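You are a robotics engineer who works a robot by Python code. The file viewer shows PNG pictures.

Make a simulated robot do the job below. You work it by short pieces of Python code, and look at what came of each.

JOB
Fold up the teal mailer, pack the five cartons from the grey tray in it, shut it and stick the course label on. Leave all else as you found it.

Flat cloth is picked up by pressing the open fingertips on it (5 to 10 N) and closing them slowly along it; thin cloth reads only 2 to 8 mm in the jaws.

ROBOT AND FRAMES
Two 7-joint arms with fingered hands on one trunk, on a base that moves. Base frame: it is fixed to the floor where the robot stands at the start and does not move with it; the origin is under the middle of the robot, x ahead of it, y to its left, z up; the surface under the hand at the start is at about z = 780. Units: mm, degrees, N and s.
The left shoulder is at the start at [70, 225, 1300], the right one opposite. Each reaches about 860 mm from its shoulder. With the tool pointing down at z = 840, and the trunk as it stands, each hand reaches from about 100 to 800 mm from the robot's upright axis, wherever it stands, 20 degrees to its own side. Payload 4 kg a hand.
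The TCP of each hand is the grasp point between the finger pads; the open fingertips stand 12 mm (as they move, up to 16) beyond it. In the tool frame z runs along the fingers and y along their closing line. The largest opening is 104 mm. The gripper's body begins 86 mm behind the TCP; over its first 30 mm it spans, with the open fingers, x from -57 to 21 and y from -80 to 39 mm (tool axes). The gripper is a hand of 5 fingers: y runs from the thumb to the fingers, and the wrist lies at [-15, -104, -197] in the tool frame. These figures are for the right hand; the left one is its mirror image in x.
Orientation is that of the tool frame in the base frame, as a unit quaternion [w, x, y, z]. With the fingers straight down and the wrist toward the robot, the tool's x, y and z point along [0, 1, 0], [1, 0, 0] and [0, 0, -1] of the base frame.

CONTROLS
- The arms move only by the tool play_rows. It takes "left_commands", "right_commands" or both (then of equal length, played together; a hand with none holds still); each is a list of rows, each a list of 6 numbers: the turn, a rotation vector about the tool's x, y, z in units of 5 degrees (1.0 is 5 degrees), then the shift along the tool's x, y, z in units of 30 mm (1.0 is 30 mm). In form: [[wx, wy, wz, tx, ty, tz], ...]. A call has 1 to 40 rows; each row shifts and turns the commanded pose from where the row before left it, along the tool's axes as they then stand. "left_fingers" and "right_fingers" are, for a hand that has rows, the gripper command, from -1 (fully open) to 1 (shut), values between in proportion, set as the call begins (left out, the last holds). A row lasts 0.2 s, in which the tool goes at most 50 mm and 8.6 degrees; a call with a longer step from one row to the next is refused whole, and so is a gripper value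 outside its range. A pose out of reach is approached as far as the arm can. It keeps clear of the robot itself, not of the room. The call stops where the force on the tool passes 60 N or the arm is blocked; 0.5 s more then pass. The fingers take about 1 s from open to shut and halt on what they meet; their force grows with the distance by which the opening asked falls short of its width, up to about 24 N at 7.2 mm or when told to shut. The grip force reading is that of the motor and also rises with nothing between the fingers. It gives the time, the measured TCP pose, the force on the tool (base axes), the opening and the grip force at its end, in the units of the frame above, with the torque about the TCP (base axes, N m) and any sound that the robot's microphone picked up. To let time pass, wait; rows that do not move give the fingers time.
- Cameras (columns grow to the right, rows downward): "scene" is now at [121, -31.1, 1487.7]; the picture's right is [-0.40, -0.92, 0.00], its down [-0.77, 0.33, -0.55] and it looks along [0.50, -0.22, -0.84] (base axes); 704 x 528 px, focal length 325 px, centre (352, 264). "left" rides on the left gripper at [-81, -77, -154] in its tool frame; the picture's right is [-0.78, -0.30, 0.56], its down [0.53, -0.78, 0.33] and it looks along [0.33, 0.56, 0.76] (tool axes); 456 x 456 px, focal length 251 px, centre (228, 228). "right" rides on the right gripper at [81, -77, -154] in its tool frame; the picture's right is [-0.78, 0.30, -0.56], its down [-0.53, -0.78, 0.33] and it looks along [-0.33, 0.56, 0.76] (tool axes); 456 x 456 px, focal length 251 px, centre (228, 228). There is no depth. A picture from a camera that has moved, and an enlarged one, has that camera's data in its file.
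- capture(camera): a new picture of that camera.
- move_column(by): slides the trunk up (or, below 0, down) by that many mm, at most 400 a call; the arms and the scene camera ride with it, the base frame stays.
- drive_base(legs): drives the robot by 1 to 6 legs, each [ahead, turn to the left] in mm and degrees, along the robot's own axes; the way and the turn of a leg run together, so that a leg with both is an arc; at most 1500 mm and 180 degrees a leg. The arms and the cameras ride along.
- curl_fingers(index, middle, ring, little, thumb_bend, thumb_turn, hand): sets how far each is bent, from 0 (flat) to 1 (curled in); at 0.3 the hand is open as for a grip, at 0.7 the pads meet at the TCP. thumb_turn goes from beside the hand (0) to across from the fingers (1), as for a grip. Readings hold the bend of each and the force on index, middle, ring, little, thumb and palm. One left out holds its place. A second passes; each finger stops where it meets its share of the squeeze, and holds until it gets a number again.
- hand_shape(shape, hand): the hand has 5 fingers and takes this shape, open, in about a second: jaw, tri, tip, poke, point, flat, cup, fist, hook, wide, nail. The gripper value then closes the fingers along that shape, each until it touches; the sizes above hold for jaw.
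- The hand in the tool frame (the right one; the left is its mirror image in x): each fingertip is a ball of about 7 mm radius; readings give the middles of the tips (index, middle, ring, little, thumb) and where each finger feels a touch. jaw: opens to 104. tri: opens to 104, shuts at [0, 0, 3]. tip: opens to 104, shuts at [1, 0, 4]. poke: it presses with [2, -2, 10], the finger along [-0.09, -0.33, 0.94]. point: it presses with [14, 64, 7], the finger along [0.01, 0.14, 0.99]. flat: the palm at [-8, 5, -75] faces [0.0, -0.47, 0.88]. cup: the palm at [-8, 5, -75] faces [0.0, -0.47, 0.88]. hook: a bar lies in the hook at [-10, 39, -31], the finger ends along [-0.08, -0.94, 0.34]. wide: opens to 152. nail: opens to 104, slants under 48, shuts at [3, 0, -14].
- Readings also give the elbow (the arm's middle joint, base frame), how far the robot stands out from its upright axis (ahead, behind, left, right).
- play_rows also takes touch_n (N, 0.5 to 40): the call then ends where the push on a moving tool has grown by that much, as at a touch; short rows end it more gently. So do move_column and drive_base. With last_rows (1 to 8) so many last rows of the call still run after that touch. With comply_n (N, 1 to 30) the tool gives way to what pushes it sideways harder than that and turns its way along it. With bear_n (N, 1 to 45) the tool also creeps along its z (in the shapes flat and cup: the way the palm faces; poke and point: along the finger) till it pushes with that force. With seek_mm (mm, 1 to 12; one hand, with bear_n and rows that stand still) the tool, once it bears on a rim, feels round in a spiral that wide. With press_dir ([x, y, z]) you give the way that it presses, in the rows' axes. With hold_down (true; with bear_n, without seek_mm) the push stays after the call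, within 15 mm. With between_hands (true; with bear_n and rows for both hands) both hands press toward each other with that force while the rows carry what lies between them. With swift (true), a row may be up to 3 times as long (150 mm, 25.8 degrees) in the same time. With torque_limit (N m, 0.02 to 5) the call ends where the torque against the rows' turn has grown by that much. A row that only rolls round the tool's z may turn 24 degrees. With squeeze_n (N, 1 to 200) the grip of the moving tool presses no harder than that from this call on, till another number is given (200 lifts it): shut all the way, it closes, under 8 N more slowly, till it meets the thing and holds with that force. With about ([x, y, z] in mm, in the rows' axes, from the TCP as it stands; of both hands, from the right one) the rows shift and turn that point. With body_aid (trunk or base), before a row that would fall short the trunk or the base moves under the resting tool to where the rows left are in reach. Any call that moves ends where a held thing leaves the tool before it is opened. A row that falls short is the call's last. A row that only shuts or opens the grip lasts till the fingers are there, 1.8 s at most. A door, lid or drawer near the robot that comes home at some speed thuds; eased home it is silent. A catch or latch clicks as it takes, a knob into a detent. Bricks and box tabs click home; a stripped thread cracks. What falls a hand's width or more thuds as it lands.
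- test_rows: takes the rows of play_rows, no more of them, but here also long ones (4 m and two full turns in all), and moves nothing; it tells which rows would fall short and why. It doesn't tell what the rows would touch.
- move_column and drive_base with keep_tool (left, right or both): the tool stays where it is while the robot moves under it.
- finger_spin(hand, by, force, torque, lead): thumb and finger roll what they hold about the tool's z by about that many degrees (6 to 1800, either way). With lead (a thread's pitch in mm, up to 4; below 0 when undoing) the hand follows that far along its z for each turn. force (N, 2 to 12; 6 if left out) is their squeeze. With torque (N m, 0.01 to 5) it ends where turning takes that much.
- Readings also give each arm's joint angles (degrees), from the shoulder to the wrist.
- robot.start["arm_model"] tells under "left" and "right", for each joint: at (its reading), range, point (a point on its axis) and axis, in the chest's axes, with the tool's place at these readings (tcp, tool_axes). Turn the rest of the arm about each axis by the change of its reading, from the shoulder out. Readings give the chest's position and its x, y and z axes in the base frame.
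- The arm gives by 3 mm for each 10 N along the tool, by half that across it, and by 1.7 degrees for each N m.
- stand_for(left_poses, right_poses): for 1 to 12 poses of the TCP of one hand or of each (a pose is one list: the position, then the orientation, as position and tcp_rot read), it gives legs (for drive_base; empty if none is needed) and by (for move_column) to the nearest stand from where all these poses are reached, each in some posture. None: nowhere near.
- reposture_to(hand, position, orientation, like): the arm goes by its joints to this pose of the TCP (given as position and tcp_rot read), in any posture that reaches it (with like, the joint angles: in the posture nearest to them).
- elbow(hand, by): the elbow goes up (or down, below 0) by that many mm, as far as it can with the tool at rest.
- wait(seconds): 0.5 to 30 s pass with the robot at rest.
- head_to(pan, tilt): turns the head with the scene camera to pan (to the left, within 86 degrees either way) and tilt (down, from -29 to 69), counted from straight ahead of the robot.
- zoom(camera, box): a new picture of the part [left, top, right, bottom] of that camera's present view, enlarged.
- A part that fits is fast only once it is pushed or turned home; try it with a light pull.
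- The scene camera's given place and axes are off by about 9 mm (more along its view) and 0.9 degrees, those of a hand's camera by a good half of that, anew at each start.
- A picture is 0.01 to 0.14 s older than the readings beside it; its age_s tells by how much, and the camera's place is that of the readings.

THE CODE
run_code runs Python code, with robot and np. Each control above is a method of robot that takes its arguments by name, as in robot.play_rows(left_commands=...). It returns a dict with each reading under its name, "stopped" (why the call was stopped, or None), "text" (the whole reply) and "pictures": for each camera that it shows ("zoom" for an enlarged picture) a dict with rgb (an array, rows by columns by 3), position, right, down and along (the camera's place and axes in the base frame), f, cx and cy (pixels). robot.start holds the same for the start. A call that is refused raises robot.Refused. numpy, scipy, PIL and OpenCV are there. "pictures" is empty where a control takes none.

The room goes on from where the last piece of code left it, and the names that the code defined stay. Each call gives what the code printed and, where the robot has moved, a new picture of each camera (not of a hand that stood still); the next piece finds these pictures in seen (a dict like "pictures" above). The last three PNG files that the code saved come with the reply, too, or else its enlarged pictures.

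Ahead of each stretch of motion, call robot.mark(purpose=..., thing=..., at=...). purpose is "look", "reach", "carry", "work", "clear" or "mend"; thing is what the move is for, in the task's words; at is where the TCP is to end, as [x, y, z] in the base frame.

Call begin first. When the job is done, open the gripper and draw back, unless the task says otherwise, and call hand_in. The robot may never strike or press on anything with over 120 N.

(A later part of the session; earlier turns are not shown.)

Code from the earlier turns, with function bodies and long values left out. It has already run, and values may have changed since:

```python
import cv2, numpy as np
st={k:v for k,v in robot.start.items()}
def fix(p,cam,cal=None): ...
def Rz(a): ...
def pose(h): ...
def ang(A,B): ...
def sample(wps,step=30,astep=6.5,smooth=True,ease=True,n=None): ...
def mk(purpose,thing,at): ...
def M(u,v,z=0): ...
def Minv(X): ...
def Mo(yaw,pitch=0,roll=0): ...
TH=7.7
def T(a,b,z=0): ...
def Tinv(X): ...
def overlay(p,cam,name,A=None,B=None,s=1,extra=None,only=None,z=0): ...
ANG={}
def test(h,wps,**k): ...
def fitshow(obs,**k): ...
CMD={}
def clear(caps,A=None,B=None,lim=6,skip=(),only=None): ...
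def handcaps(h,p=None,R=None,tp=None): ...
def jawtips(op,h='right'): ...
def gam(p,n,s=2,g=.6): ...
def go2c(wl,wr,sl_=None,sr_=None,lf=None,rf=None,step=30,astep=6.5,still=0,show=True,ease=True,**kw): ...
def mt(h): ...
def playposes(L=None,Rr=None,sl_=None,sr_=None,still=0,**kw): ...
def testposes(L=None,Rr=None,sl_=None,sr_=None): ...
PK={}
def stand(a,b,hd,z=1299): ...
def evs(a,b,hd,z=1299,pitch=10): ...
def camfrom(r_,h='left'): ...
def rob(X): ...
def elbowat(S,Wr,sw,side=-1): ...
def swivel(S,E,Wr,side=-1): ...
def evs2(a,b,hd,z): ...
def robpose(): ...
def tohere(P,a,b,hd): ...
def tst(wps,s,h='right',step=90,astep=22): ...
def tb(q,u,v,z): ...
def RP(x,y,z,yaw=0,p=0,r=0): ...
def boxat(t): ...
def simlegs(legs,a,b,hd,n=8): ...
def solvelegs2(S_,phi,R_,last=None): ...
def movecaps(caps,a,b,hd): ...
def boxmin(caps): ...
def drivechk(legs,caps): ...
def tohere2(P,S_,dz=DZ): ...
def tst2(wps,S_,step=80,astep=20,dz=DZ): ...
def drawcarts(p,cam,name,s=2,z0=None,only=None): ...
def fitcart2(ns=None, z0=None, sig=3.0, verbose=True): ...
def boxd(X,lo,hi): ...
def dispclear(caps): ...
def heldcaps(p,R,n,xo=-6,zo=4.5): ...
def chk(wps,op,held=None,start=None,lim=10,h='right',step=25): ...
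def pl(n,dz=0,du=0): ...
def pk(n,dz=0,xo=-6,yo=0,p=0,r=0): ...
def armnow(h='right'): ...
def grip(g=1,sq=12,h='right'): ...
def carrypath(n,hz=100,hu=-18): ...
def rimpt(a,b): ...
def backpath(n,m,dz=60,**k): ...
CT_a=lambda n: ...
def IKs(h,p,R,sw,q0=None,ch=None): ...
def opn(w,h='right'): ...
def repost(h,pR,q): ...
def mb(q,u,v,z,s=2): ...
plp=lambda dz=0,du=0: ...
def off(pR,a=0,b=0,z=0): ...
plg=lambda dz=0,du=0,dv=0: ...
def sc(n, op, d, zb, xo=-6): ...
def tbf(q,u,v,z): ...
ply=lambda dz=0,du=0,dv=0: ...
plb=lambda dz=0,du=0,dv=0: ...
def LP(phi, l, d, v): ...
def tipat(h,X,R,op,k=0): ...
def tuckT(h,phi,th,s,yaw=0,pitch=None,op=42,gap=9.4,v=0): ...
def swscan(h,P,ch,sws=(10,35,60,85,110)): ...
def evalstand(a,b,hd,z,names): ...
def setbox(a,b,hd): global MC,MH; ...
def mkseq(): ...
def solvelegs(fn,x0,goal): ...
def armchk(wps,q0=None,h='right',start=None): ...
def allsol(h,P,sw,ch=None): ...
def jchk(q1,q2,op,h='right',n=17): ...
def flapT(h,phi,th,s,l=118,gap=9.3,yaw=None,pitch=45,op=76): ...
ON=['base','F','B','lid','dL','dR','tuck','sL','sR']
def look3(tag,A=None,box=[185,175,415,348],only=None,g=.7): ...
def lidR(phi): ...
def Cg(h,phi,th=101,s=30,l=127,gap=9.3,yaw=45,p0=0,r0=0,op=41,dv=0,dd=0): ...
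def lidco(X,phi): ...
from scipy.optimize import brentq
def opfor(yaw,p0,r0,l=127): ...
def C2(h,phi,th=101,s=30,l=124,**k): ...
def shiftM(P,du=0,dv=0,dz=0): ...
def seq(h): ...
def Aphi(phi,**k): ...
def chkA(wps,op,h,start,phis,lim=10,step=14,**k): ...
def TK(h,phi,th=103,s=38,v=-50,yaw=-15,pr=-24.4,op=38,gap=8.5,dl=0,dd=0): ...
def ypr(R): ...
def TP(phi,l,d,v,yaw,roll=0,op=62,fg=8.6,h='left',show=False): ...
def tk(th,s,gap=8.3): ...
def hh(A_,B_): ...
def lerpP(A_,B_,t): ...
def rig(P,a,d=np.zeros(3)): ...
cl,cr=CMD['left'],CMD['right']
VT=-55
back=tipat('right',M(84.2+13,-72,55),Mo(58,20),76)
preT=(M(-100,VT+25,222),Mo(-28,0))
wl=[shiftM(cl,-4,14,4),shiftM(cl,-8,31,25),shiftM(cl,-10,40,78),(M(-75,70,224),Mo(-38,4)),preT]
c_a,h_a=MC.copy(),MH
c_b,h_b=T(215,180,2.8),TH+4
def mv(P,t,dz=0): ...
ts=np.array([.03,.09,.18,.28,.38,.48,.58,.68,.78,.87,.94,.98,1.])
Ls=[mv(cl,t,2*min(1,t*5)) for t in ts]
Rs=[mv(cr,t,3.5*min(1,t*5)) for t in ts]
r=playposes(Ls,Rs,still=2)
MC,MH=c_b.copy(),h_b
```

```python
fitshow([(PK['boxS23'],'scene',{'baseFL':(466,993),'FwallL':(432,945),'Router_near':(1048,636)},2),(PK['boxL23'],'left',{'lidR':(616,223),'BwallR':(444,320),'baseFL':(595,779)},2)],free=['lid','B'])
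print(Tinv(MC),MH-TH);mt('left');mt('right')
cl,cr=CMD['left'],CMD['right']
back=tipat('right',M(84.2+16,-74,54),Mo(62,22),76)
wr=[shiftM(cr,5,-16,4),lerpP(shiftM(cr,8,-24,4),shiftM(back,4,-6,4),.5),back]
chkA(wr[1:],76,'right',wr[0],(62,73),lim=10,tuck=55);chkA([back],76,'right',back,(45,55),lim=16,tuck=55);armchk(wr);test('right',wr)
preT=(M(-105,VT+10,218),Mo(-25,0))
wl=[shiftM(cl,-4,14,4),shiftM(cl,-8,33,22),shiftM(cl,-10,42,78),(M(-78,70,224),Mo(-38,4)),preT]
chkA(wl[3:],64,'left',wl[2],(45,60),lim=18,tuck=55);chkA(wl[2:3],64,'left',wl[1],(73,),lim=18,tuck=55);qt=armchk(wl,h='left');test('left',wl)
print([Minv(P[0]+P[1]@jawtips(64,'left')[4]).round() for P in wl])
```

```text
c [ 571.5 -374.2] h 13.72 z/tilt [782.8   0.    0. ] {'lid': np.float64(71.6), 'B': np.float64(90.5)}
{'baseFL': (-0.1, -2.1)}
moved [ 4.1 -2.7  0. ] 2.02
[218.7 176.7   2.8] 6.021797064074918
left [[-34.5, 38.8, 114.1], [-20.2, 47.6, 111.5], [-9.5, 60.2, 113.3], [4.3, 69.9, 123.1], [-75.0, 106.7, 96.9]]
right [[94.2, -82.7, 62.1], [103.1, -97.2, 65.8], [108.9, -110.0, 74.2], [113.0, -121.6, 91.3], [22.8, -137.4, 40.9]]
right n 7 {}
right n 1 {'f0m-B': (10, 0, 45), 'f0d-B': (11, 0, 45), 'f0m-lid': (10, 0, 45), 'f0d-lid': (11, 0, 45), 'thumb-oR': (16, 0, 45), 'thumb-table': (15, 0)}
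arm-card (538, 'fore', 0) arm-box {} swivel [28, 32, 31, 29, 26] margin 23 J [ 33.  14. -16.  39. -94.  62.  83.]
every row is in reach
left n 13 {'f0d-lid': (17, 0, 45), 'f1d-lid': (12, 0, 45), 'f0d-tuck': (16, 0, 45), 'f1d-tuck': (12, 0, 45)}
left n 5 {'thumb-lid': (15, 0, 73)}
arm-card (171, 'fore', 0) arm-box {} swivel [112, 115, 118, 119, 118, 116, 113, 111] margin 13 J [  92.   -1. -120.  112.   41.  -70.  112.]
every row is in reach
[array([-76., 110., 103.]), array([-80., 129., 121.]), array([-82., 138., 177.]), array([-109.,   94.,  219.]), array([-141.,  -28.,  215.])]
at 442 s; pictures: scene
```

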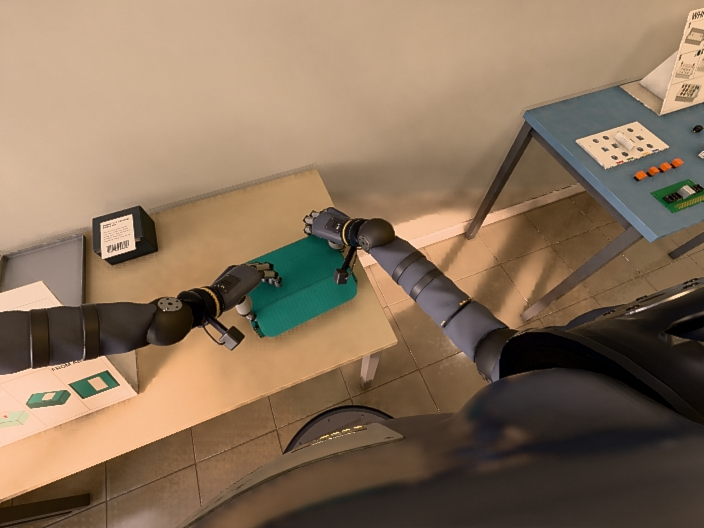

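```python
Rs=[shiftM(cr,2,-6,1.5)]+sample([shiftM(cr,2,-6,1.5)]+wr,n=8);
Ls=[shiftM(cl,*d) for d in((-1.5,5,1),(-3.5,12,3),(-5,20,6),(-7,28,11),(-8,35,20),(-9,39,34),(-10,41,52),(-10,42,70),(-10,42,80))]
mk('clear','teal mailer',Ls[-1][0])
r=playposes(Ls,Rs,still=1);print(r.get('left_touch'),r.get('right_touch'))
look3('24',Aphi(60,tuck=55))
```

```text
left p [496.8, -298.2, 901.5] F [0.1, -0.4, 0.4] T [-0.01, -0.02, 0.0] w 62.1 ff [0.4, 0.1, 0.0, 0.1, 0.0, 0.0] J [  75.   38. -126.  107.  -17.  -22.  106.] err [  8.3 -14.5 -71.6] 0.2
right p [669.7, -477.2, 836.8] F [-0.1, 0.3, 0.4] T [0.0, -0.03, 0.03] w 76.5 ff [0.0, 0.0, 0.0, 0.0, 0.1, 0.0] J [  15.   22.  -25.   76. -126.   35.  132.] err [-11.7 -12.1  13.6] 26.7
t 443.8 stopped stopped in row 6 (left hand): the held thing left the tool; the commanded pose is now the measured one heard None
[[-7.5, 36.0, 10.1], None, None, None, None] None
at 444 s; pictures: scene, right, left, a.png, b.png, c.png
```

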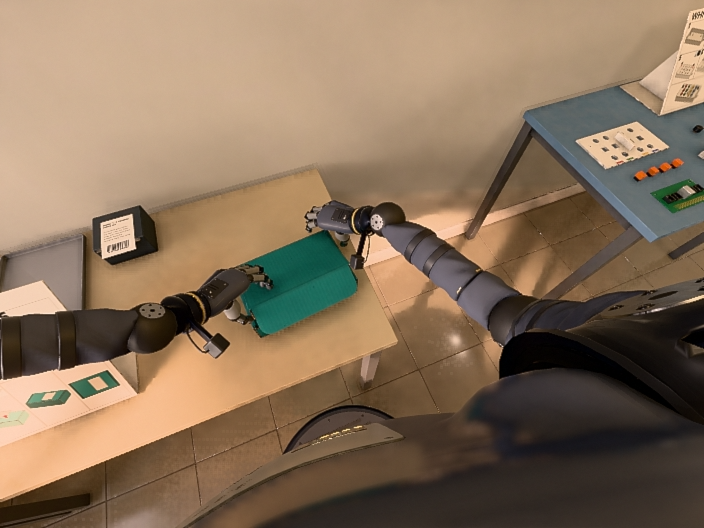

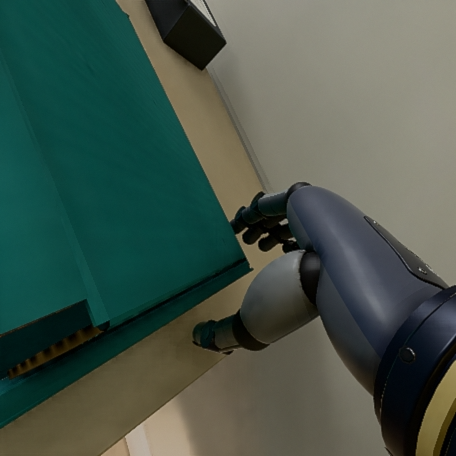

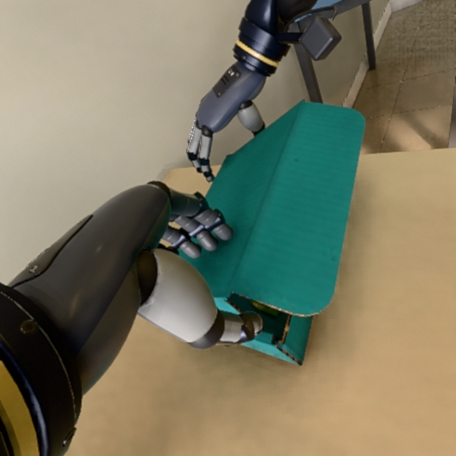

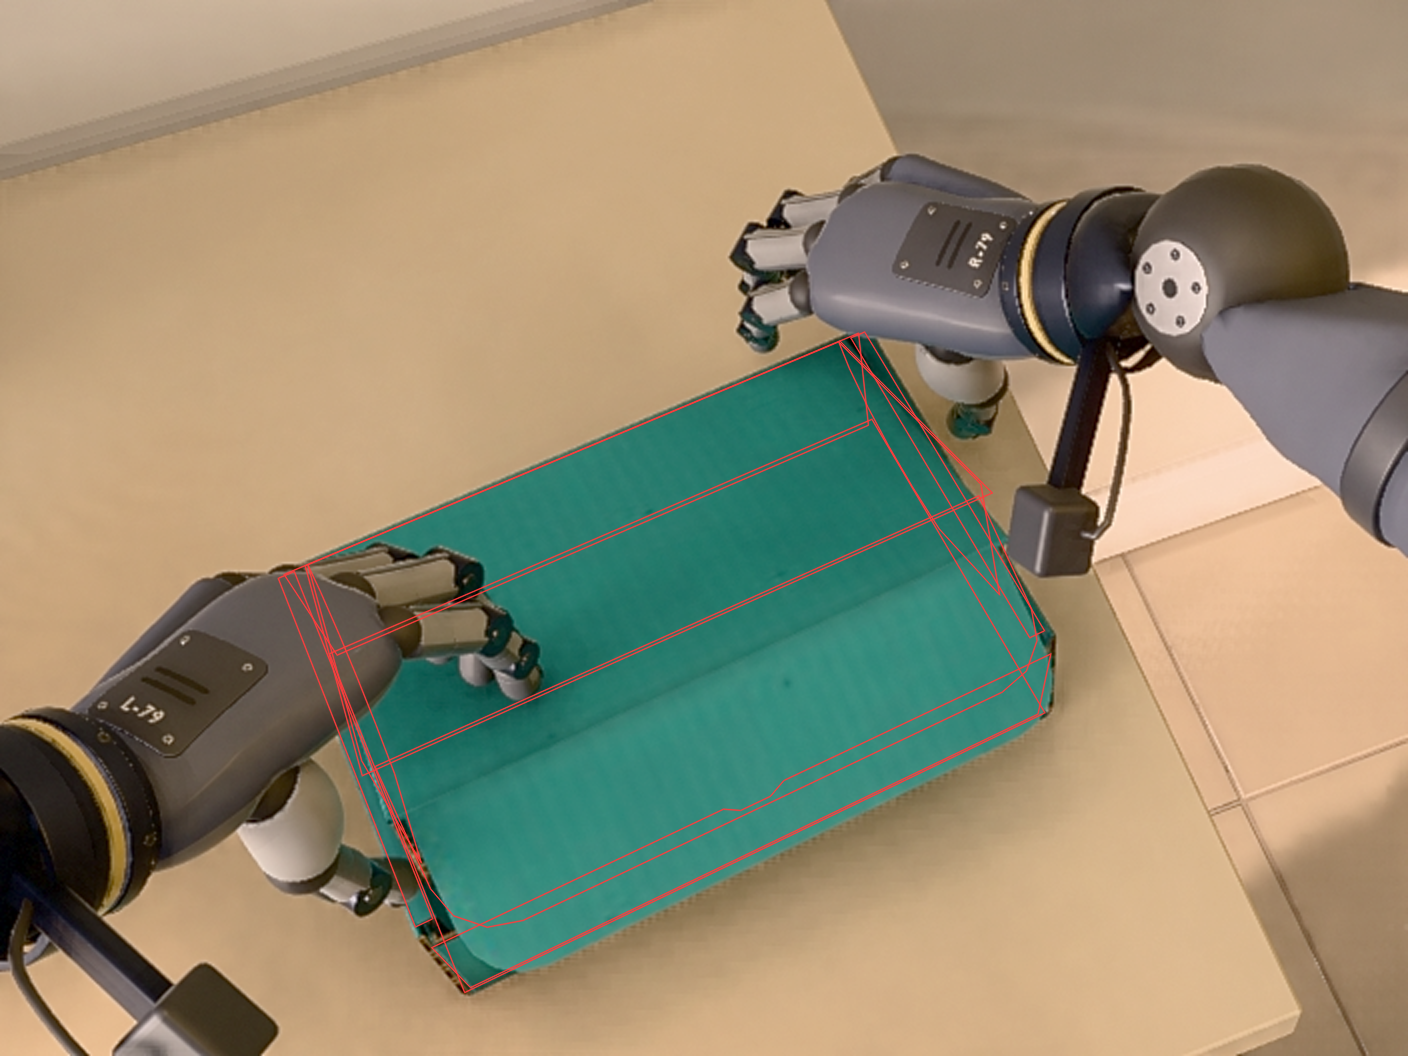

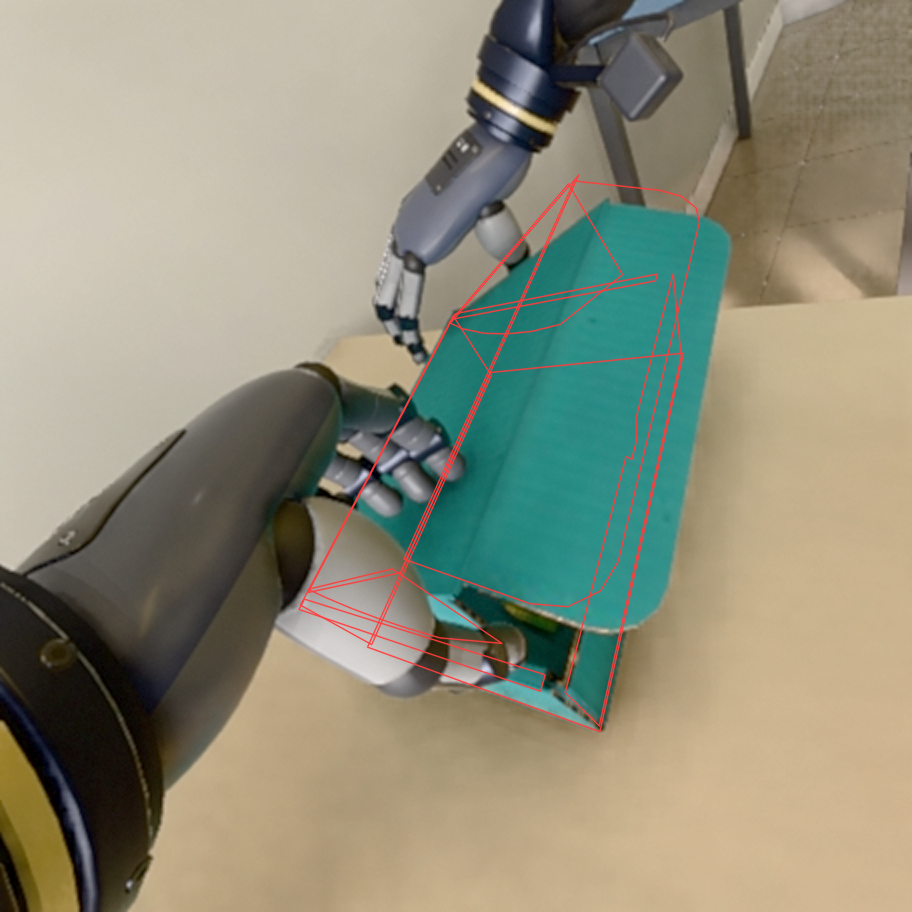

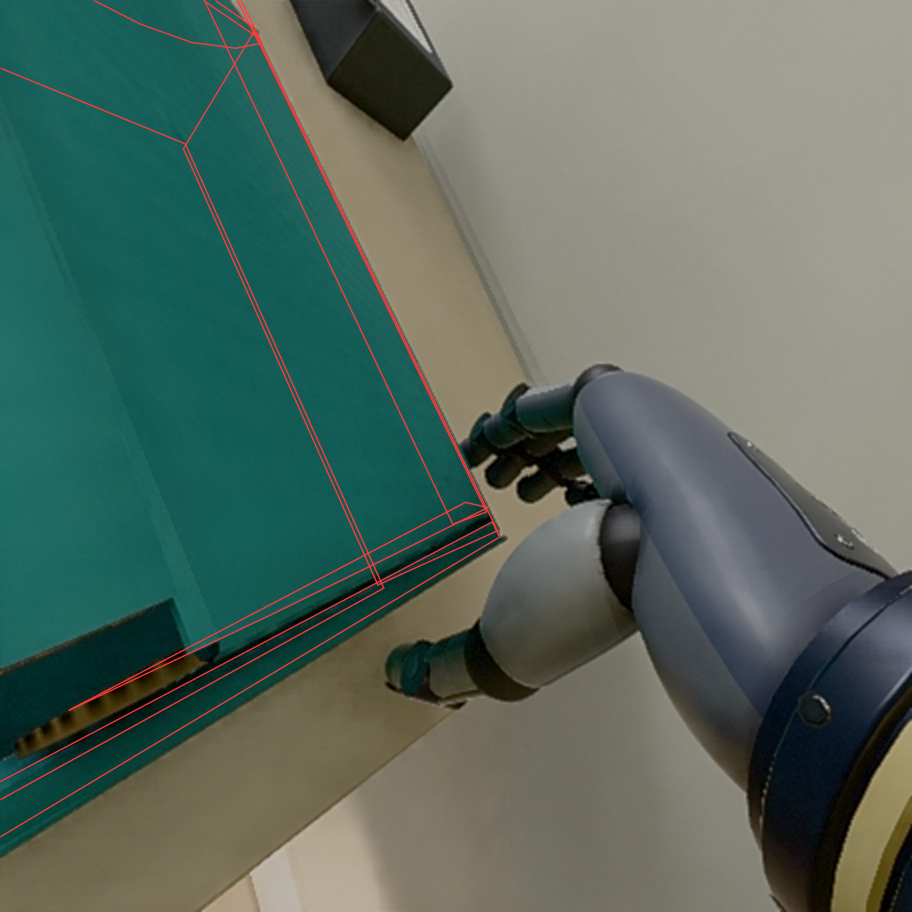

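```python
cl,cr=CMD['left'],CMD['right']
wl=[shiftM(cl,-2,14,10),shiftM(cl,-5,22,40),shiftM(cl,-8,22,70)]
wr=[lerpP(shiftM(cr,3,-6,2),shiftM(back,4,-6,4),.5),back]
chkA(wr,76,'right',cr,(60,68),lim=8,tuck=55)
r=go2c(wl,wr,step=14,astep=5.5,still=1)
look3('25',Aphi(62,tuck=55))
```

```text
right n 5 {}
t 446.1 stopped: None
left p [ 484.2 -278.5  973.4] q [0.134, 0.898, 0.418, -0.022] F [-0.8, -0.3, 0.2] T [0.02, 0.0, 0.0] w 62.1 ff [0.0, 0.0, 0.0, 0.0, 0.1, 0.1] J [88.6, 43.8, -132.1, 119.1, -8.2, -22.3, 101.3]
right p [ 681.  -464.   821.4] q [0.024, 0.121, 0.974, 0.189] F [1.3, -0.4, 0.3] T [0.0, 0.01, -0.01] w 76.5 ff [0.0, 0.0, 0.0, 0.0, 0.0, 0.0] J [33.6, 16.6, -24.0, 40.0, -86.6, 59.5, 83.2]
{"left joints allow a turn about the tool's z of": [300.0, -140.0], "right joints allow a turn about the tool's z of": [70.0, -20.0]}
  left err [0.4 0.2 1.9] 0.1
  right err [-0.4  1.1 -1.8] 0.1
at 446 s; pictures: scene, right, left, a.png, b.png, c.png
```

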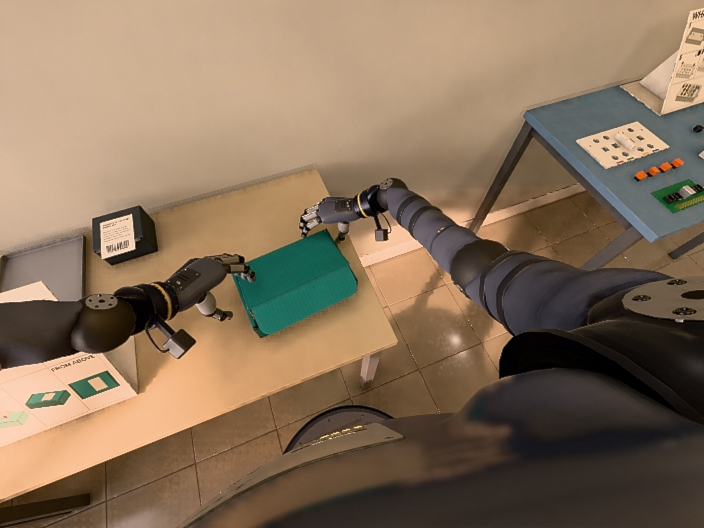

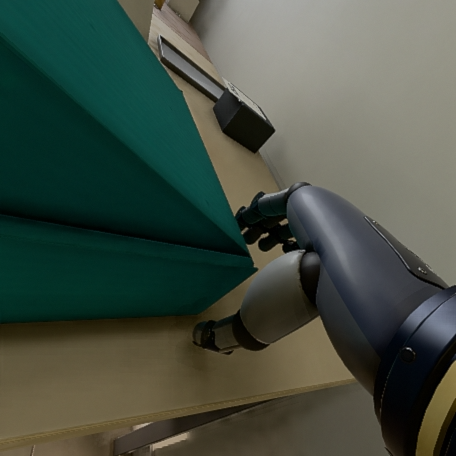

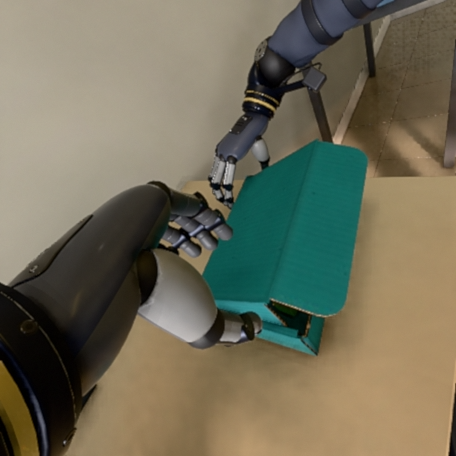

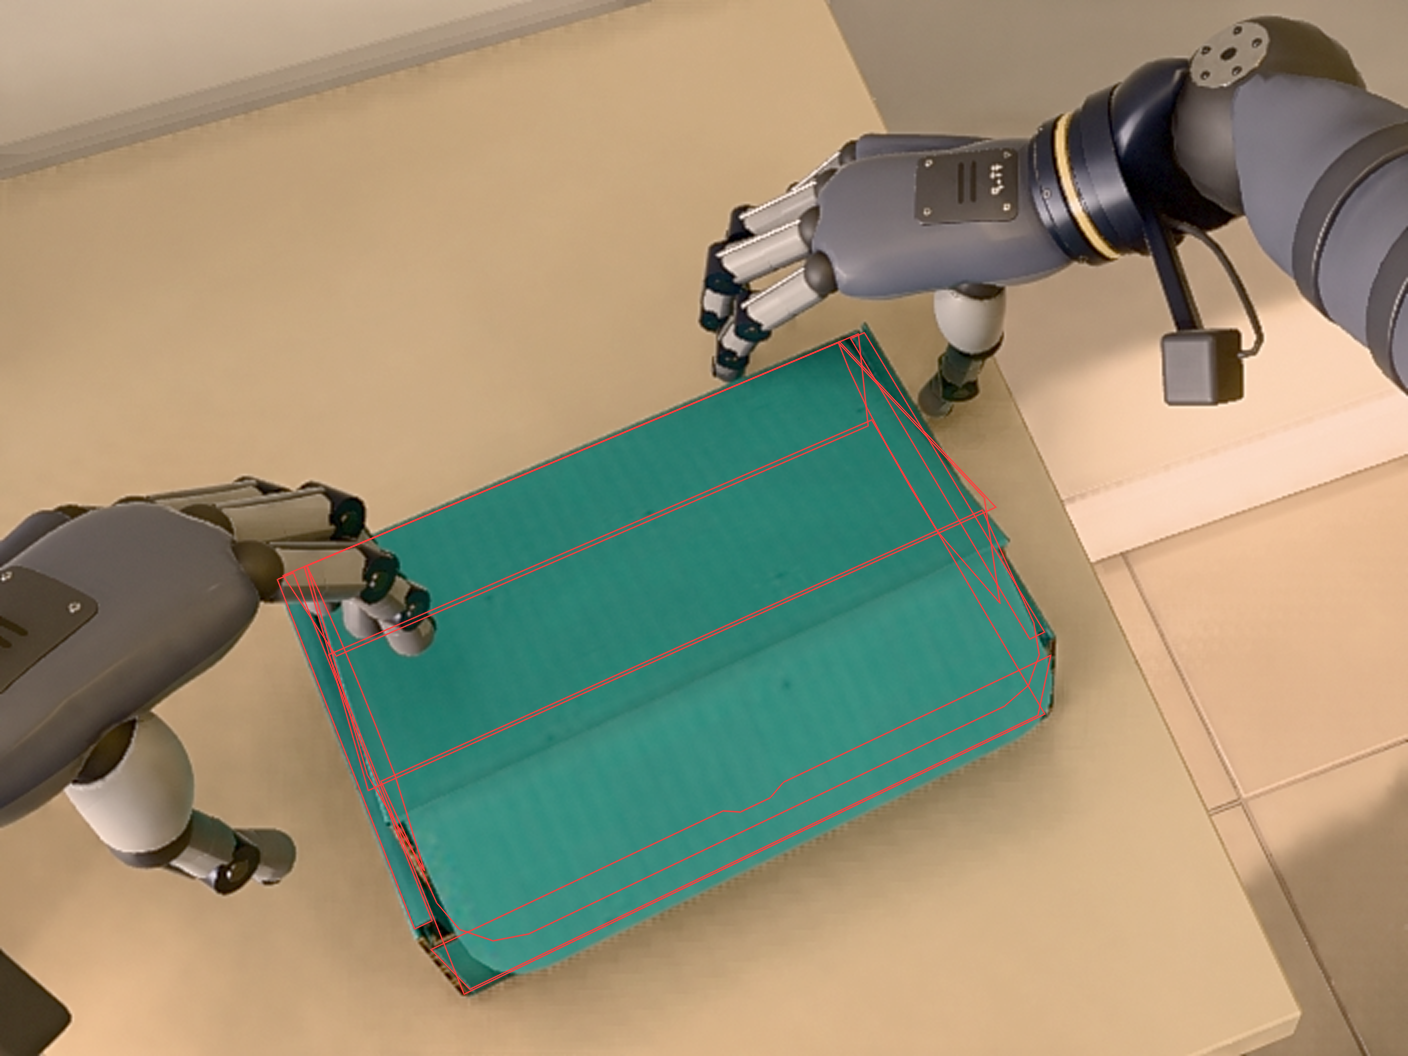

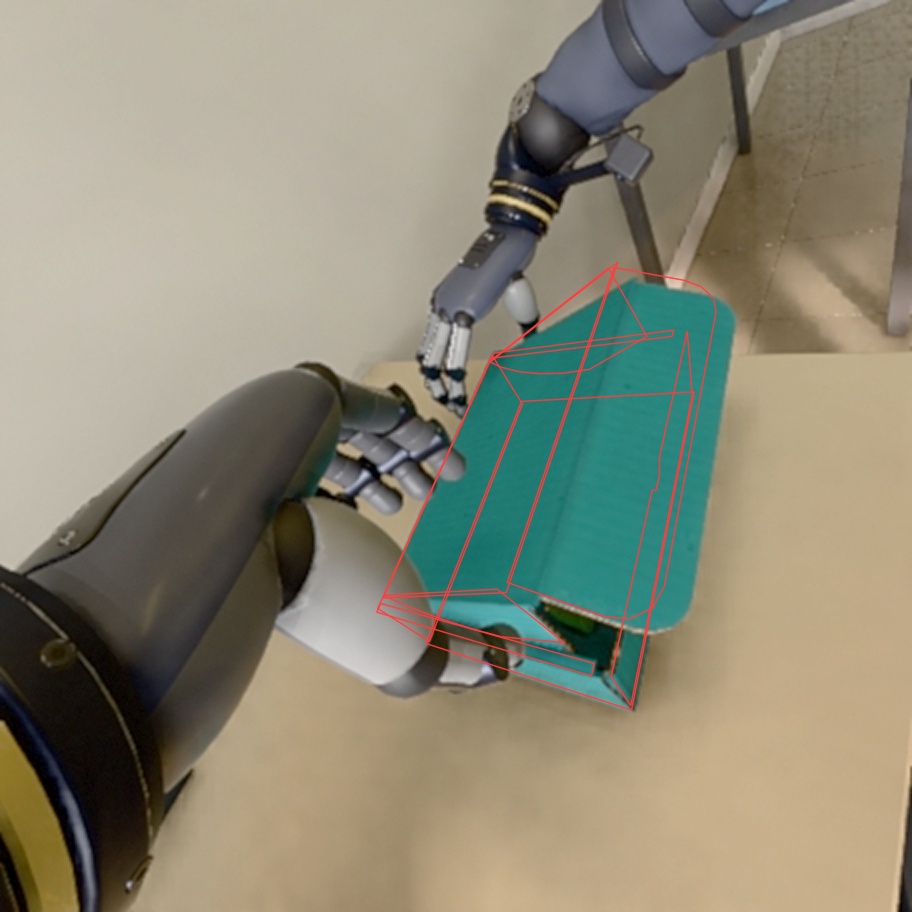

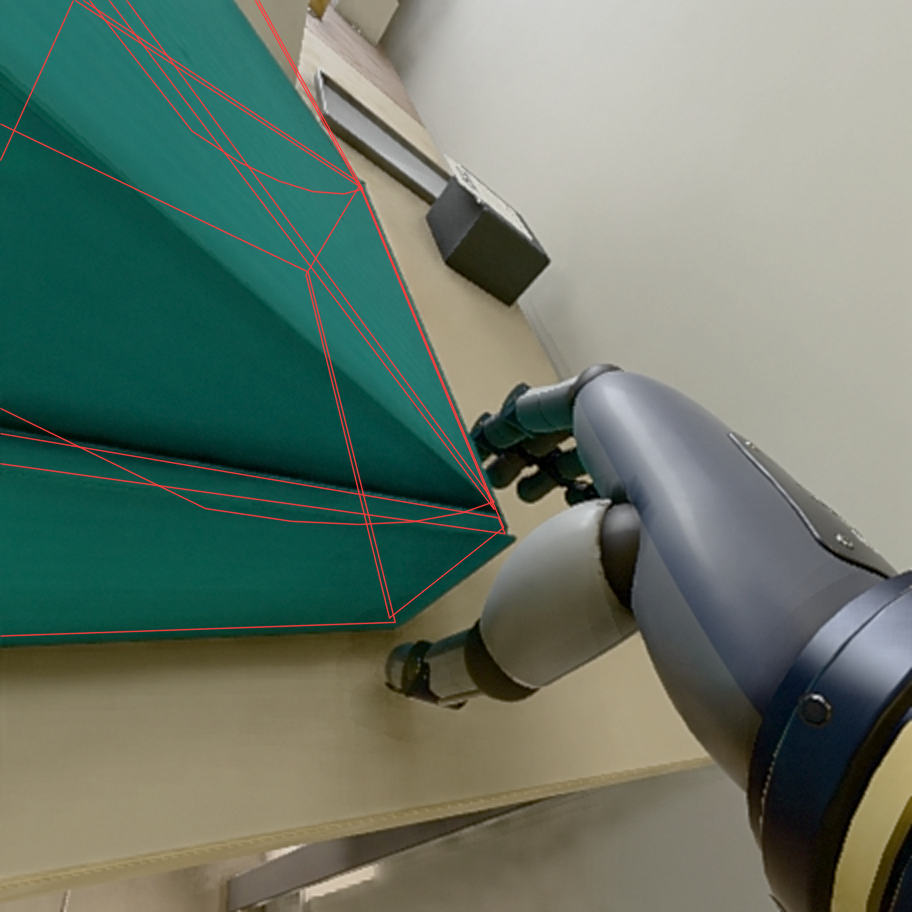

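```python
a=robot.zoom(camera='left',box=[240,265,360,385])['pictures']['zoom'];PK['boxL25z']=a;gam(a,'c.png',2,.45)
fitshow([(PK['boxS25'],'scene',{'baseFL':(466,993),'FwallL':(431,944),'lidR':(1007,541),'lidL':(388,824),'Router_far':(864,325),'baseFR':(1049,714)},2),
(PK['boxL25'],'left',{'lidR':(636,281),'lidL':(537,609),'baseFL':(633,709),'FwallL':(611,677)},2),(PK['boxR25'],'right',{'Router_far':(513,538),'baseBR':(394,627)},2)],free=['lid','B','F'])
for tkk in (55,): 
    overlay(PK['boxS25'],'scene','a.png',A=dict(ANG,tuck=tkk),s=2,only=ON);overlay(PK['boxL25'],'left','b.png',A=dict(ANG,tuck=tkk),s=2,only=ON)
print(ANG['lid']+ANG['B']-90)
```

```text
c [ 571.3 -375.7] h 13.31 z/tilt [782.8  -0.    0. ] {'lid': np.float64(70.0), 'B': np.float64(88.8), 'F': np.float64(83.6)}
{'baseFL': (-0.4, -2.3), 'lidR': (0.3, 2.1), 'baseFR': (-2.4, 1.8), 'lidL': (-2.0, -0.6), 'Router_far': (0.1, -1.9), 'baseBR': (-0.9, -2.8)}
moved [-0.2 -1.5  0. ] -0.41
68.86527281153053
at 446 s; pictures: c.png, a.png, b.png
```

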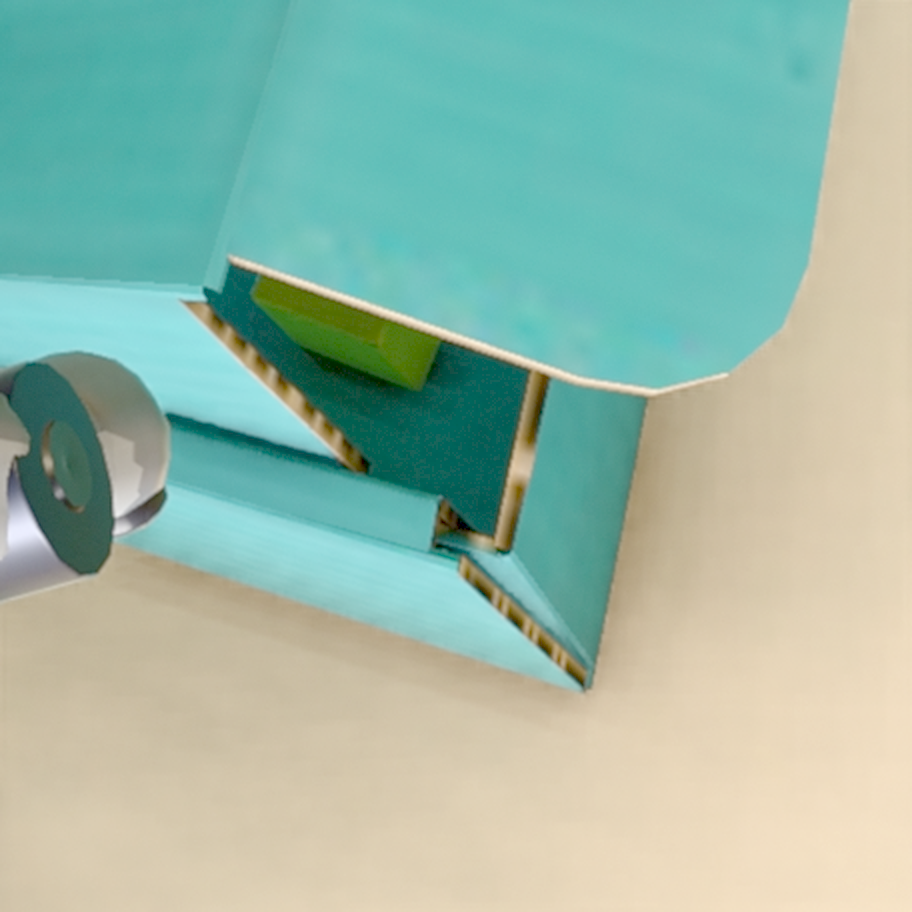

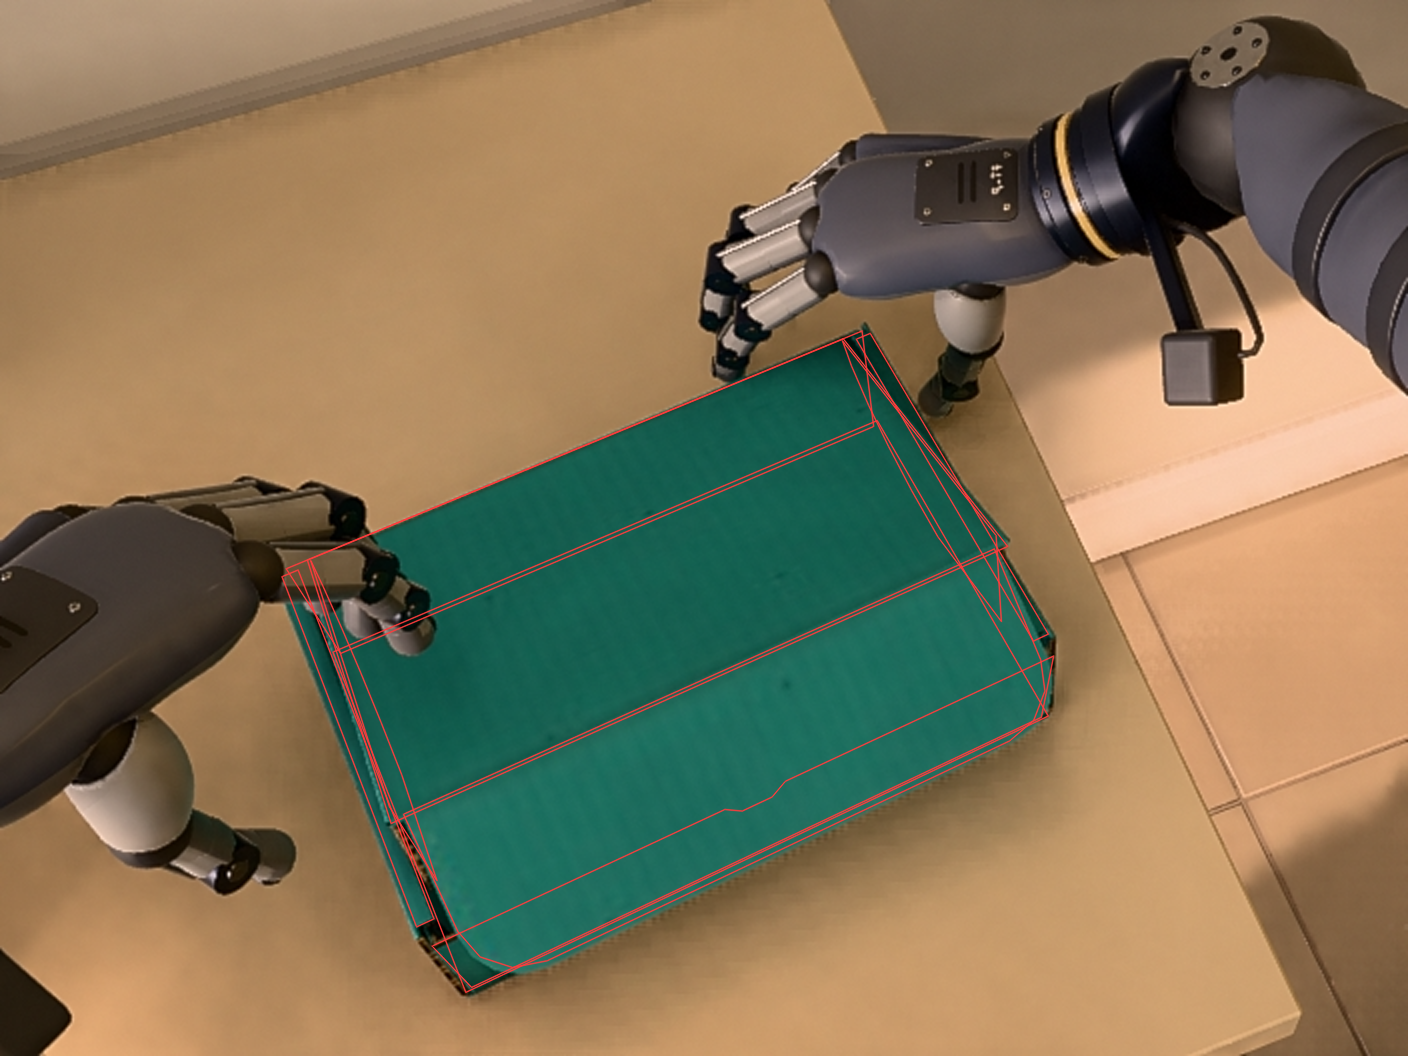

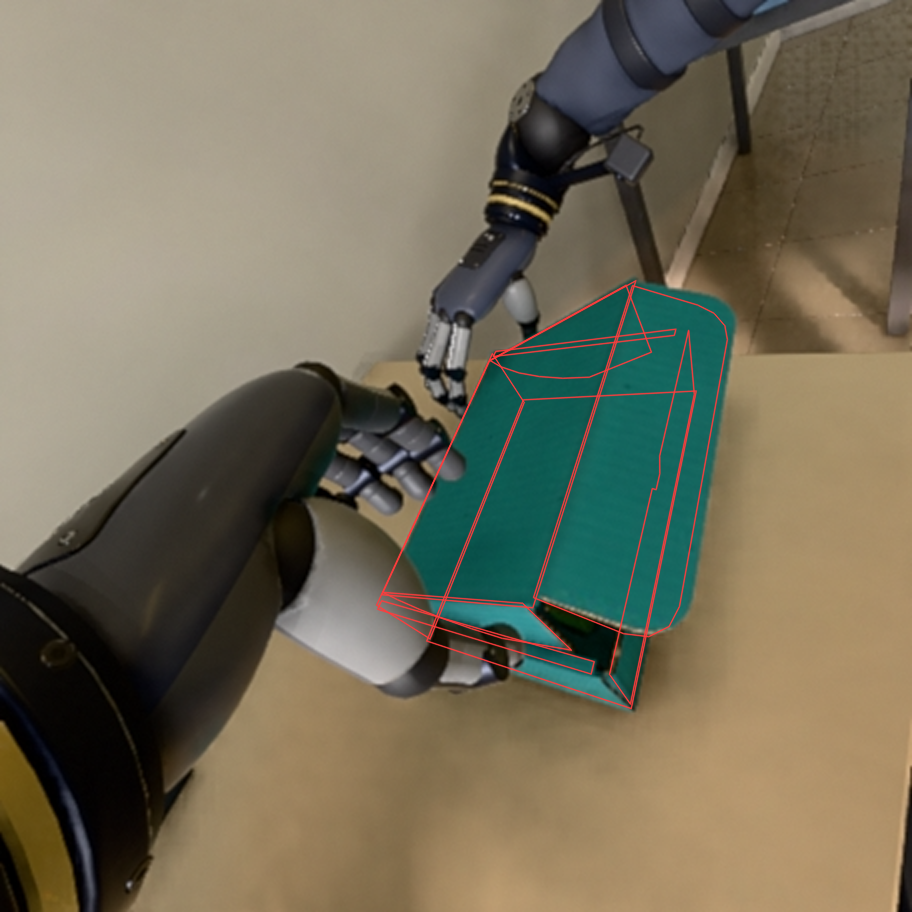

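```python
ANG['tuck']=50;q=fix(PK['boxL25z'],'left');print('yellow front-left foot',mb(q,420,390,0))
def TP(phi,l,d,v,yaw,roll=0,op=62,fg=8.6,h='left',show=False,phf=None):
    X=LP(phi,l,d,v);tp=jawtips(op,h);phf=phi if phf is None else phf
    def f(p):
        P=tipat(h,X,Mo(yaw,p,roll),op,4);return max(lidco(P[0]+P[1]@t,phf)[1] for t in tp[:3])+fg
    p=brentq(f,-45,70);P=tipat(h,X,Mo(yaw,p,roll),op,4)
    if show: print(round(p),Minv(X).round(),[lidco(P[0]+P[1]@t,phf).round().tolist() for t in tp[:3]])
    return P
VT=-52;YW=-20
cl=CMD['left'];pre=TP(68.5,*tk(50,43,20),VT,YW,phf=58,show=True)
wl=[(M(-85,70,190),lerpP(cl,pre,.45)[1]),shiftM(pre,-8,25,30),pre]
chkA(wl,62,'left',cl,(68.5,),lim=22);qt=armchk(wl,h='left')
fold=[TP(ph,*tk(th,s,g_),VT,YW,phf=59,show=True) for ph,th,s,g_ in((68.5,50,43,13),(68.5,50,43,7.5),(68.5,59,43,7.5),(68.5,68,42,7.5),(68,76,42,7.5),(66.5,81,42,7.5),(64.5,85,42,7.5),(62.5,88,42,7.5),(61.5,89,42,7.5))]
for P,(ph,th) in((fold[1],(68.5,50)),(fold[3],(68.5,68)),(fold[-1],(61.5,89))): print(clear(handcaps('left',*P,jawtips(62,'left')),A=Aphi(ph,tuck=th),lim=9))
armchk(fold,q0=qt,h='left',start=pre);test('left',wl+fold)
back=tipat('right',M(85+9.5,-72,54),Mo(62,22),76);chkA([back],76,'right',back,(61,90),lim=12);print(Minv(back[0])-Minv(pose('right')[0]))
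```

```text
yellow front-left foot [-45.9, 87.3]
32 [-113.  -52.  125.] [[166.0, -9.0, -80.0], [161.0, -12.0, -64.0], [160.0, -17.0, -48.0]]
left n 15 {'thumb-tuck': (10, 14, 68.5)}
arm-card (183, 'upper', 3) arm-box {} swivel [110, 102, 92, 84, 77, 77] margin 18 J [  54.    3. -117.   99.  -20.  -90.  109.]
33 [-109.  -52.  119.] [[161.0, -9.0, -79.0], [156.0, -12.0, -64.0], [154.0, -17.0, -48.0]]
38 [-107.  -52.  114.] [[162.0, -9.0, -78.0], [157.0, -12.0, -62.0], [156.0, -17.0, -46.0]]
48 [-104.  -52.  107.] [[169.0, -9.0, -75.0], [164.0, -12.0, -59.0], [163.0, -16.0, -43.0]]
Traceback (most recent call last):
  File "code234", line 13, in <module>
    fold=[TP(ph,*tk(th,s,g_),VT,YW,phf=59,show=True) for ph,th,s,g_ in((68.5,50,43,13),(68.5,50,43,7.5),(68.5,59,43,7.5),(68.5,68,42,7.5),(68,76,42,7.5),(66.5,81,42,7.5),(64.5,85,42,7.5),(62.5,88,42,7.5),(61.5,89,42,7.5))]
          ~~^^^^^^^^^^^^^^^^^^^^^^^^^^^^^^^^^^^^^^^^
  File "code234", line 6, in TP
    p=brentq(f,-45,70);P=tipat(h,X,Mo(yaw,p,roll),op,4)
ValueError: f(a) and f(b) must have different signs
at 446 s; pictures: none, as the robot has not moved
```

```python
OPT=96;VT=-45;YW=-14
def TQ(ph,th,s,g_=7.5,phf=59,show=False): return TP(ph,*tk(th,s,g_),VT,YW,op=OPT,phf=phf,show=show)
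pre=TQ(68.5,50,43,20,58,True)
wl=[(M(-75,70,192),lerpP(cl,pre,.45)[1]),shiftM(pre,-8,25,34),pre]
chkA(wl,OPT,'left',cl,(68.5,),lim=22);qt=armchk(wl,h='left')
fold=[TQ(*a,show=True) for a in((68.5,50,43,13),(68.5,50,43),(68.5,59,43),(68.5,68,42),(68,76,42),(66.5,81,42),(64.5,85,42),(62.5,88,42),(61.5,89,42))]
for P,(ph,th) in((fold[1],(68.5,50)),(fold[3],(68.5,68)),(fold[-1],(61.5,89))): print(clear(handcaps('left',*P,jawtips(OPT,'left')),A=Aphi(ph,tuck=th),lim=9))
armchk(fold,q0=qt,h='left',start=pre);test('left',wl+fold)
back=tipat('right',M(85+9.5,-72,54),Mo(62,22),76);chkA([back],76,'right',back,(61,90),lim=12);print(Minv(back[0])-Minv(pose('right')[0]))
for P in(pre,fold[-1],TQ(63,103,40,phf=63),TQ(72,103,40,phf=72,show=True)): print(hh(handcaps('left',*P,jawtips(OPT,'left')),handcaps('right',*back,jawtips(76))))
```

```text
7 [-113.  -45.  125.] [[113.0, -9.0, -77.0], [108.0, -11.0, -61.0], [107.0, -16.0, -45.0]]
left n 15 {'thumb-tuck': (10, 14, 68.5), 'f0d-lid': (21, 14, 68.5), 'f1d-lid': (22, 14, 68.5)}
arm-card (224, 'fore', 0) arm-box {} swivel [114, 110, 105, 101, 97, 97] margin 16 J [  72.   -2. -119.   95.   24.  -77.  112.]
8 [-109.  -45.  119.] [[108.0, -9.0, -77.0], [103.0, -11.0, -61.0], [102.0, -16.0, -45.0]]
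9 [-107.  -45.  114.] [[105.0, -9.0, -77.0], [101.0, -11.0, -61.0], [100.0, -16.0, -45.0]]
12 [-104.  -45.  107.] [[103.0, -9.0, -77.0], [99.0, -11.0, -60.0], [98.0, -16.0, -44.0]]
14 [-100.  -45.  102.] [[99.0, -9.0, -76.0], [94.0, -11.0, -60.0], [94.0, -16.0, -44.0]]
14 [-96. -45.  99.] [[94.0, -9.0, -76.0], [90.0, -11.0, -60.0], [89.0, -16.0, -44.0]]
11 [-92. -45. 101.] [[89.0, -9.0, -77.0], [84.0, -11.0, -60.0], [84.0, -16.0, -44.0]]
8 [-89. -45. 105.] [[84.0, -9.0, -77.0], [79.0, -11.0, -61.0], [78.0, -16.0, -45.0]]
4 [-86. -45. 110.] [[79.0, -9.0, -77.0], [75.0, -11.0, -61.0], [74.0, -16.0, -45.0]]
3 [-84. -45. 112.] [[78.0, -9.0, -77.0], [73.0, -10.0, -61.0], [72.0, -16.0, -45.0]]
{'thumb-tuck': -2}
{'thumb-tuck': -2}
{'f0d-lid': 4, 'f1d-lid': 5, 'thumb-tuck': -2}
arm-card (229, 'upper', 1) arm-box {} swivel [97, 98, 98] margin 20 J [  72.   -1. -118.   87.   28.  -69.  107.]
every row is in reach
right n 1 {'f0m-B': (3, 0, 61), 'f0d-B': (3, 0, 61), 'f0m-lid': (3, 0, 61), 'f0d-lid': (3, 0, 61)}
[-6.9 -1.1  1.8]
10 [-80. -45.  79.] [[65.0, -9.0, -77.0], [60.0, -10.0, -61.0], [58.0, -14.0, -44.0]]
(71, 'f0d', 'palm')
(47, 'f0d', 'f0p')
(39, 'f0d', 'f0p')
(43, 'f1m', 'f0p')
at 446 s; pictures: scene
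```

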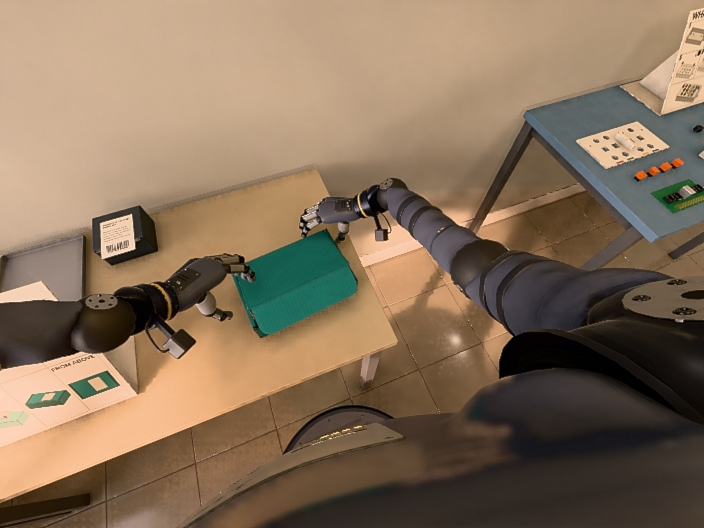

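```python
mk('reach','teal mailer',pre[0])
r=go2c(wl,[back],lf=1-OPT/76,step=26,astep=6.5);print(st['left_fingertips']);mt('left');mt('right')
look3('26')
```

```text
t 449.3 stopped: None
left p [ 528.  -447.9  917.1] q [0.041, 0.71, 0.702, 0.039] F [0.1, -0.4, 0.6] T [0.02, 0.02, 0.02] w 95.3 ff [0.0, 0.1, 0.0, 0.1, 0.1, 0.0] J [68.7, 0.1, -114.4, 94.5, 20.7, -78.3, 108.3]
right p [ 674.8 -465.6  822. ] q [0.024, 0.126, 0.974, 0.189] F [-0.2, 0.5, 0.2] T [0.0, -0.03, 0.0] w 76.5 ff [0.0, 0.0, 0.0, 0.0, 0.0, 0.0] J [31.7, 17.5, -24.1, 43.3, -86.7, 58.5, 84.9]
{"left joints allow a turn about the tool's z of": [90.0, -70.0], "right joints allow a turn about the tool's z of": [70.0, -20.0]}
  left err [ 1.3 -1.8  1.1] 0.1
  right err [ 0.3  1.1 -1.2] 0.1
[[-6.4, 51.7, 5.0], [11.7, 54.5, 4.7], [27.3, 55.2, 1.1], [41.6, 52.6, -17.0], [-0.1, -56.0, 2.5]]
left [[-9.9, -79.1, 135.2], [-2.8, -62.2, 135.8], [1.2, -47.1, 139.4], [0.2, -32.0, 157.0], [-112.5, -47.1, 125.5]]
right [[95.1, -70.0, 52.9], [110.6, -77.8, 52.4], [123.4, -86.9, 56.8], [135.7, -97.8, 70.1], [59.8, -148.4, 19.0]]
at 449 s; pictures: scene, right, left, a.png, b.png, c.png
```

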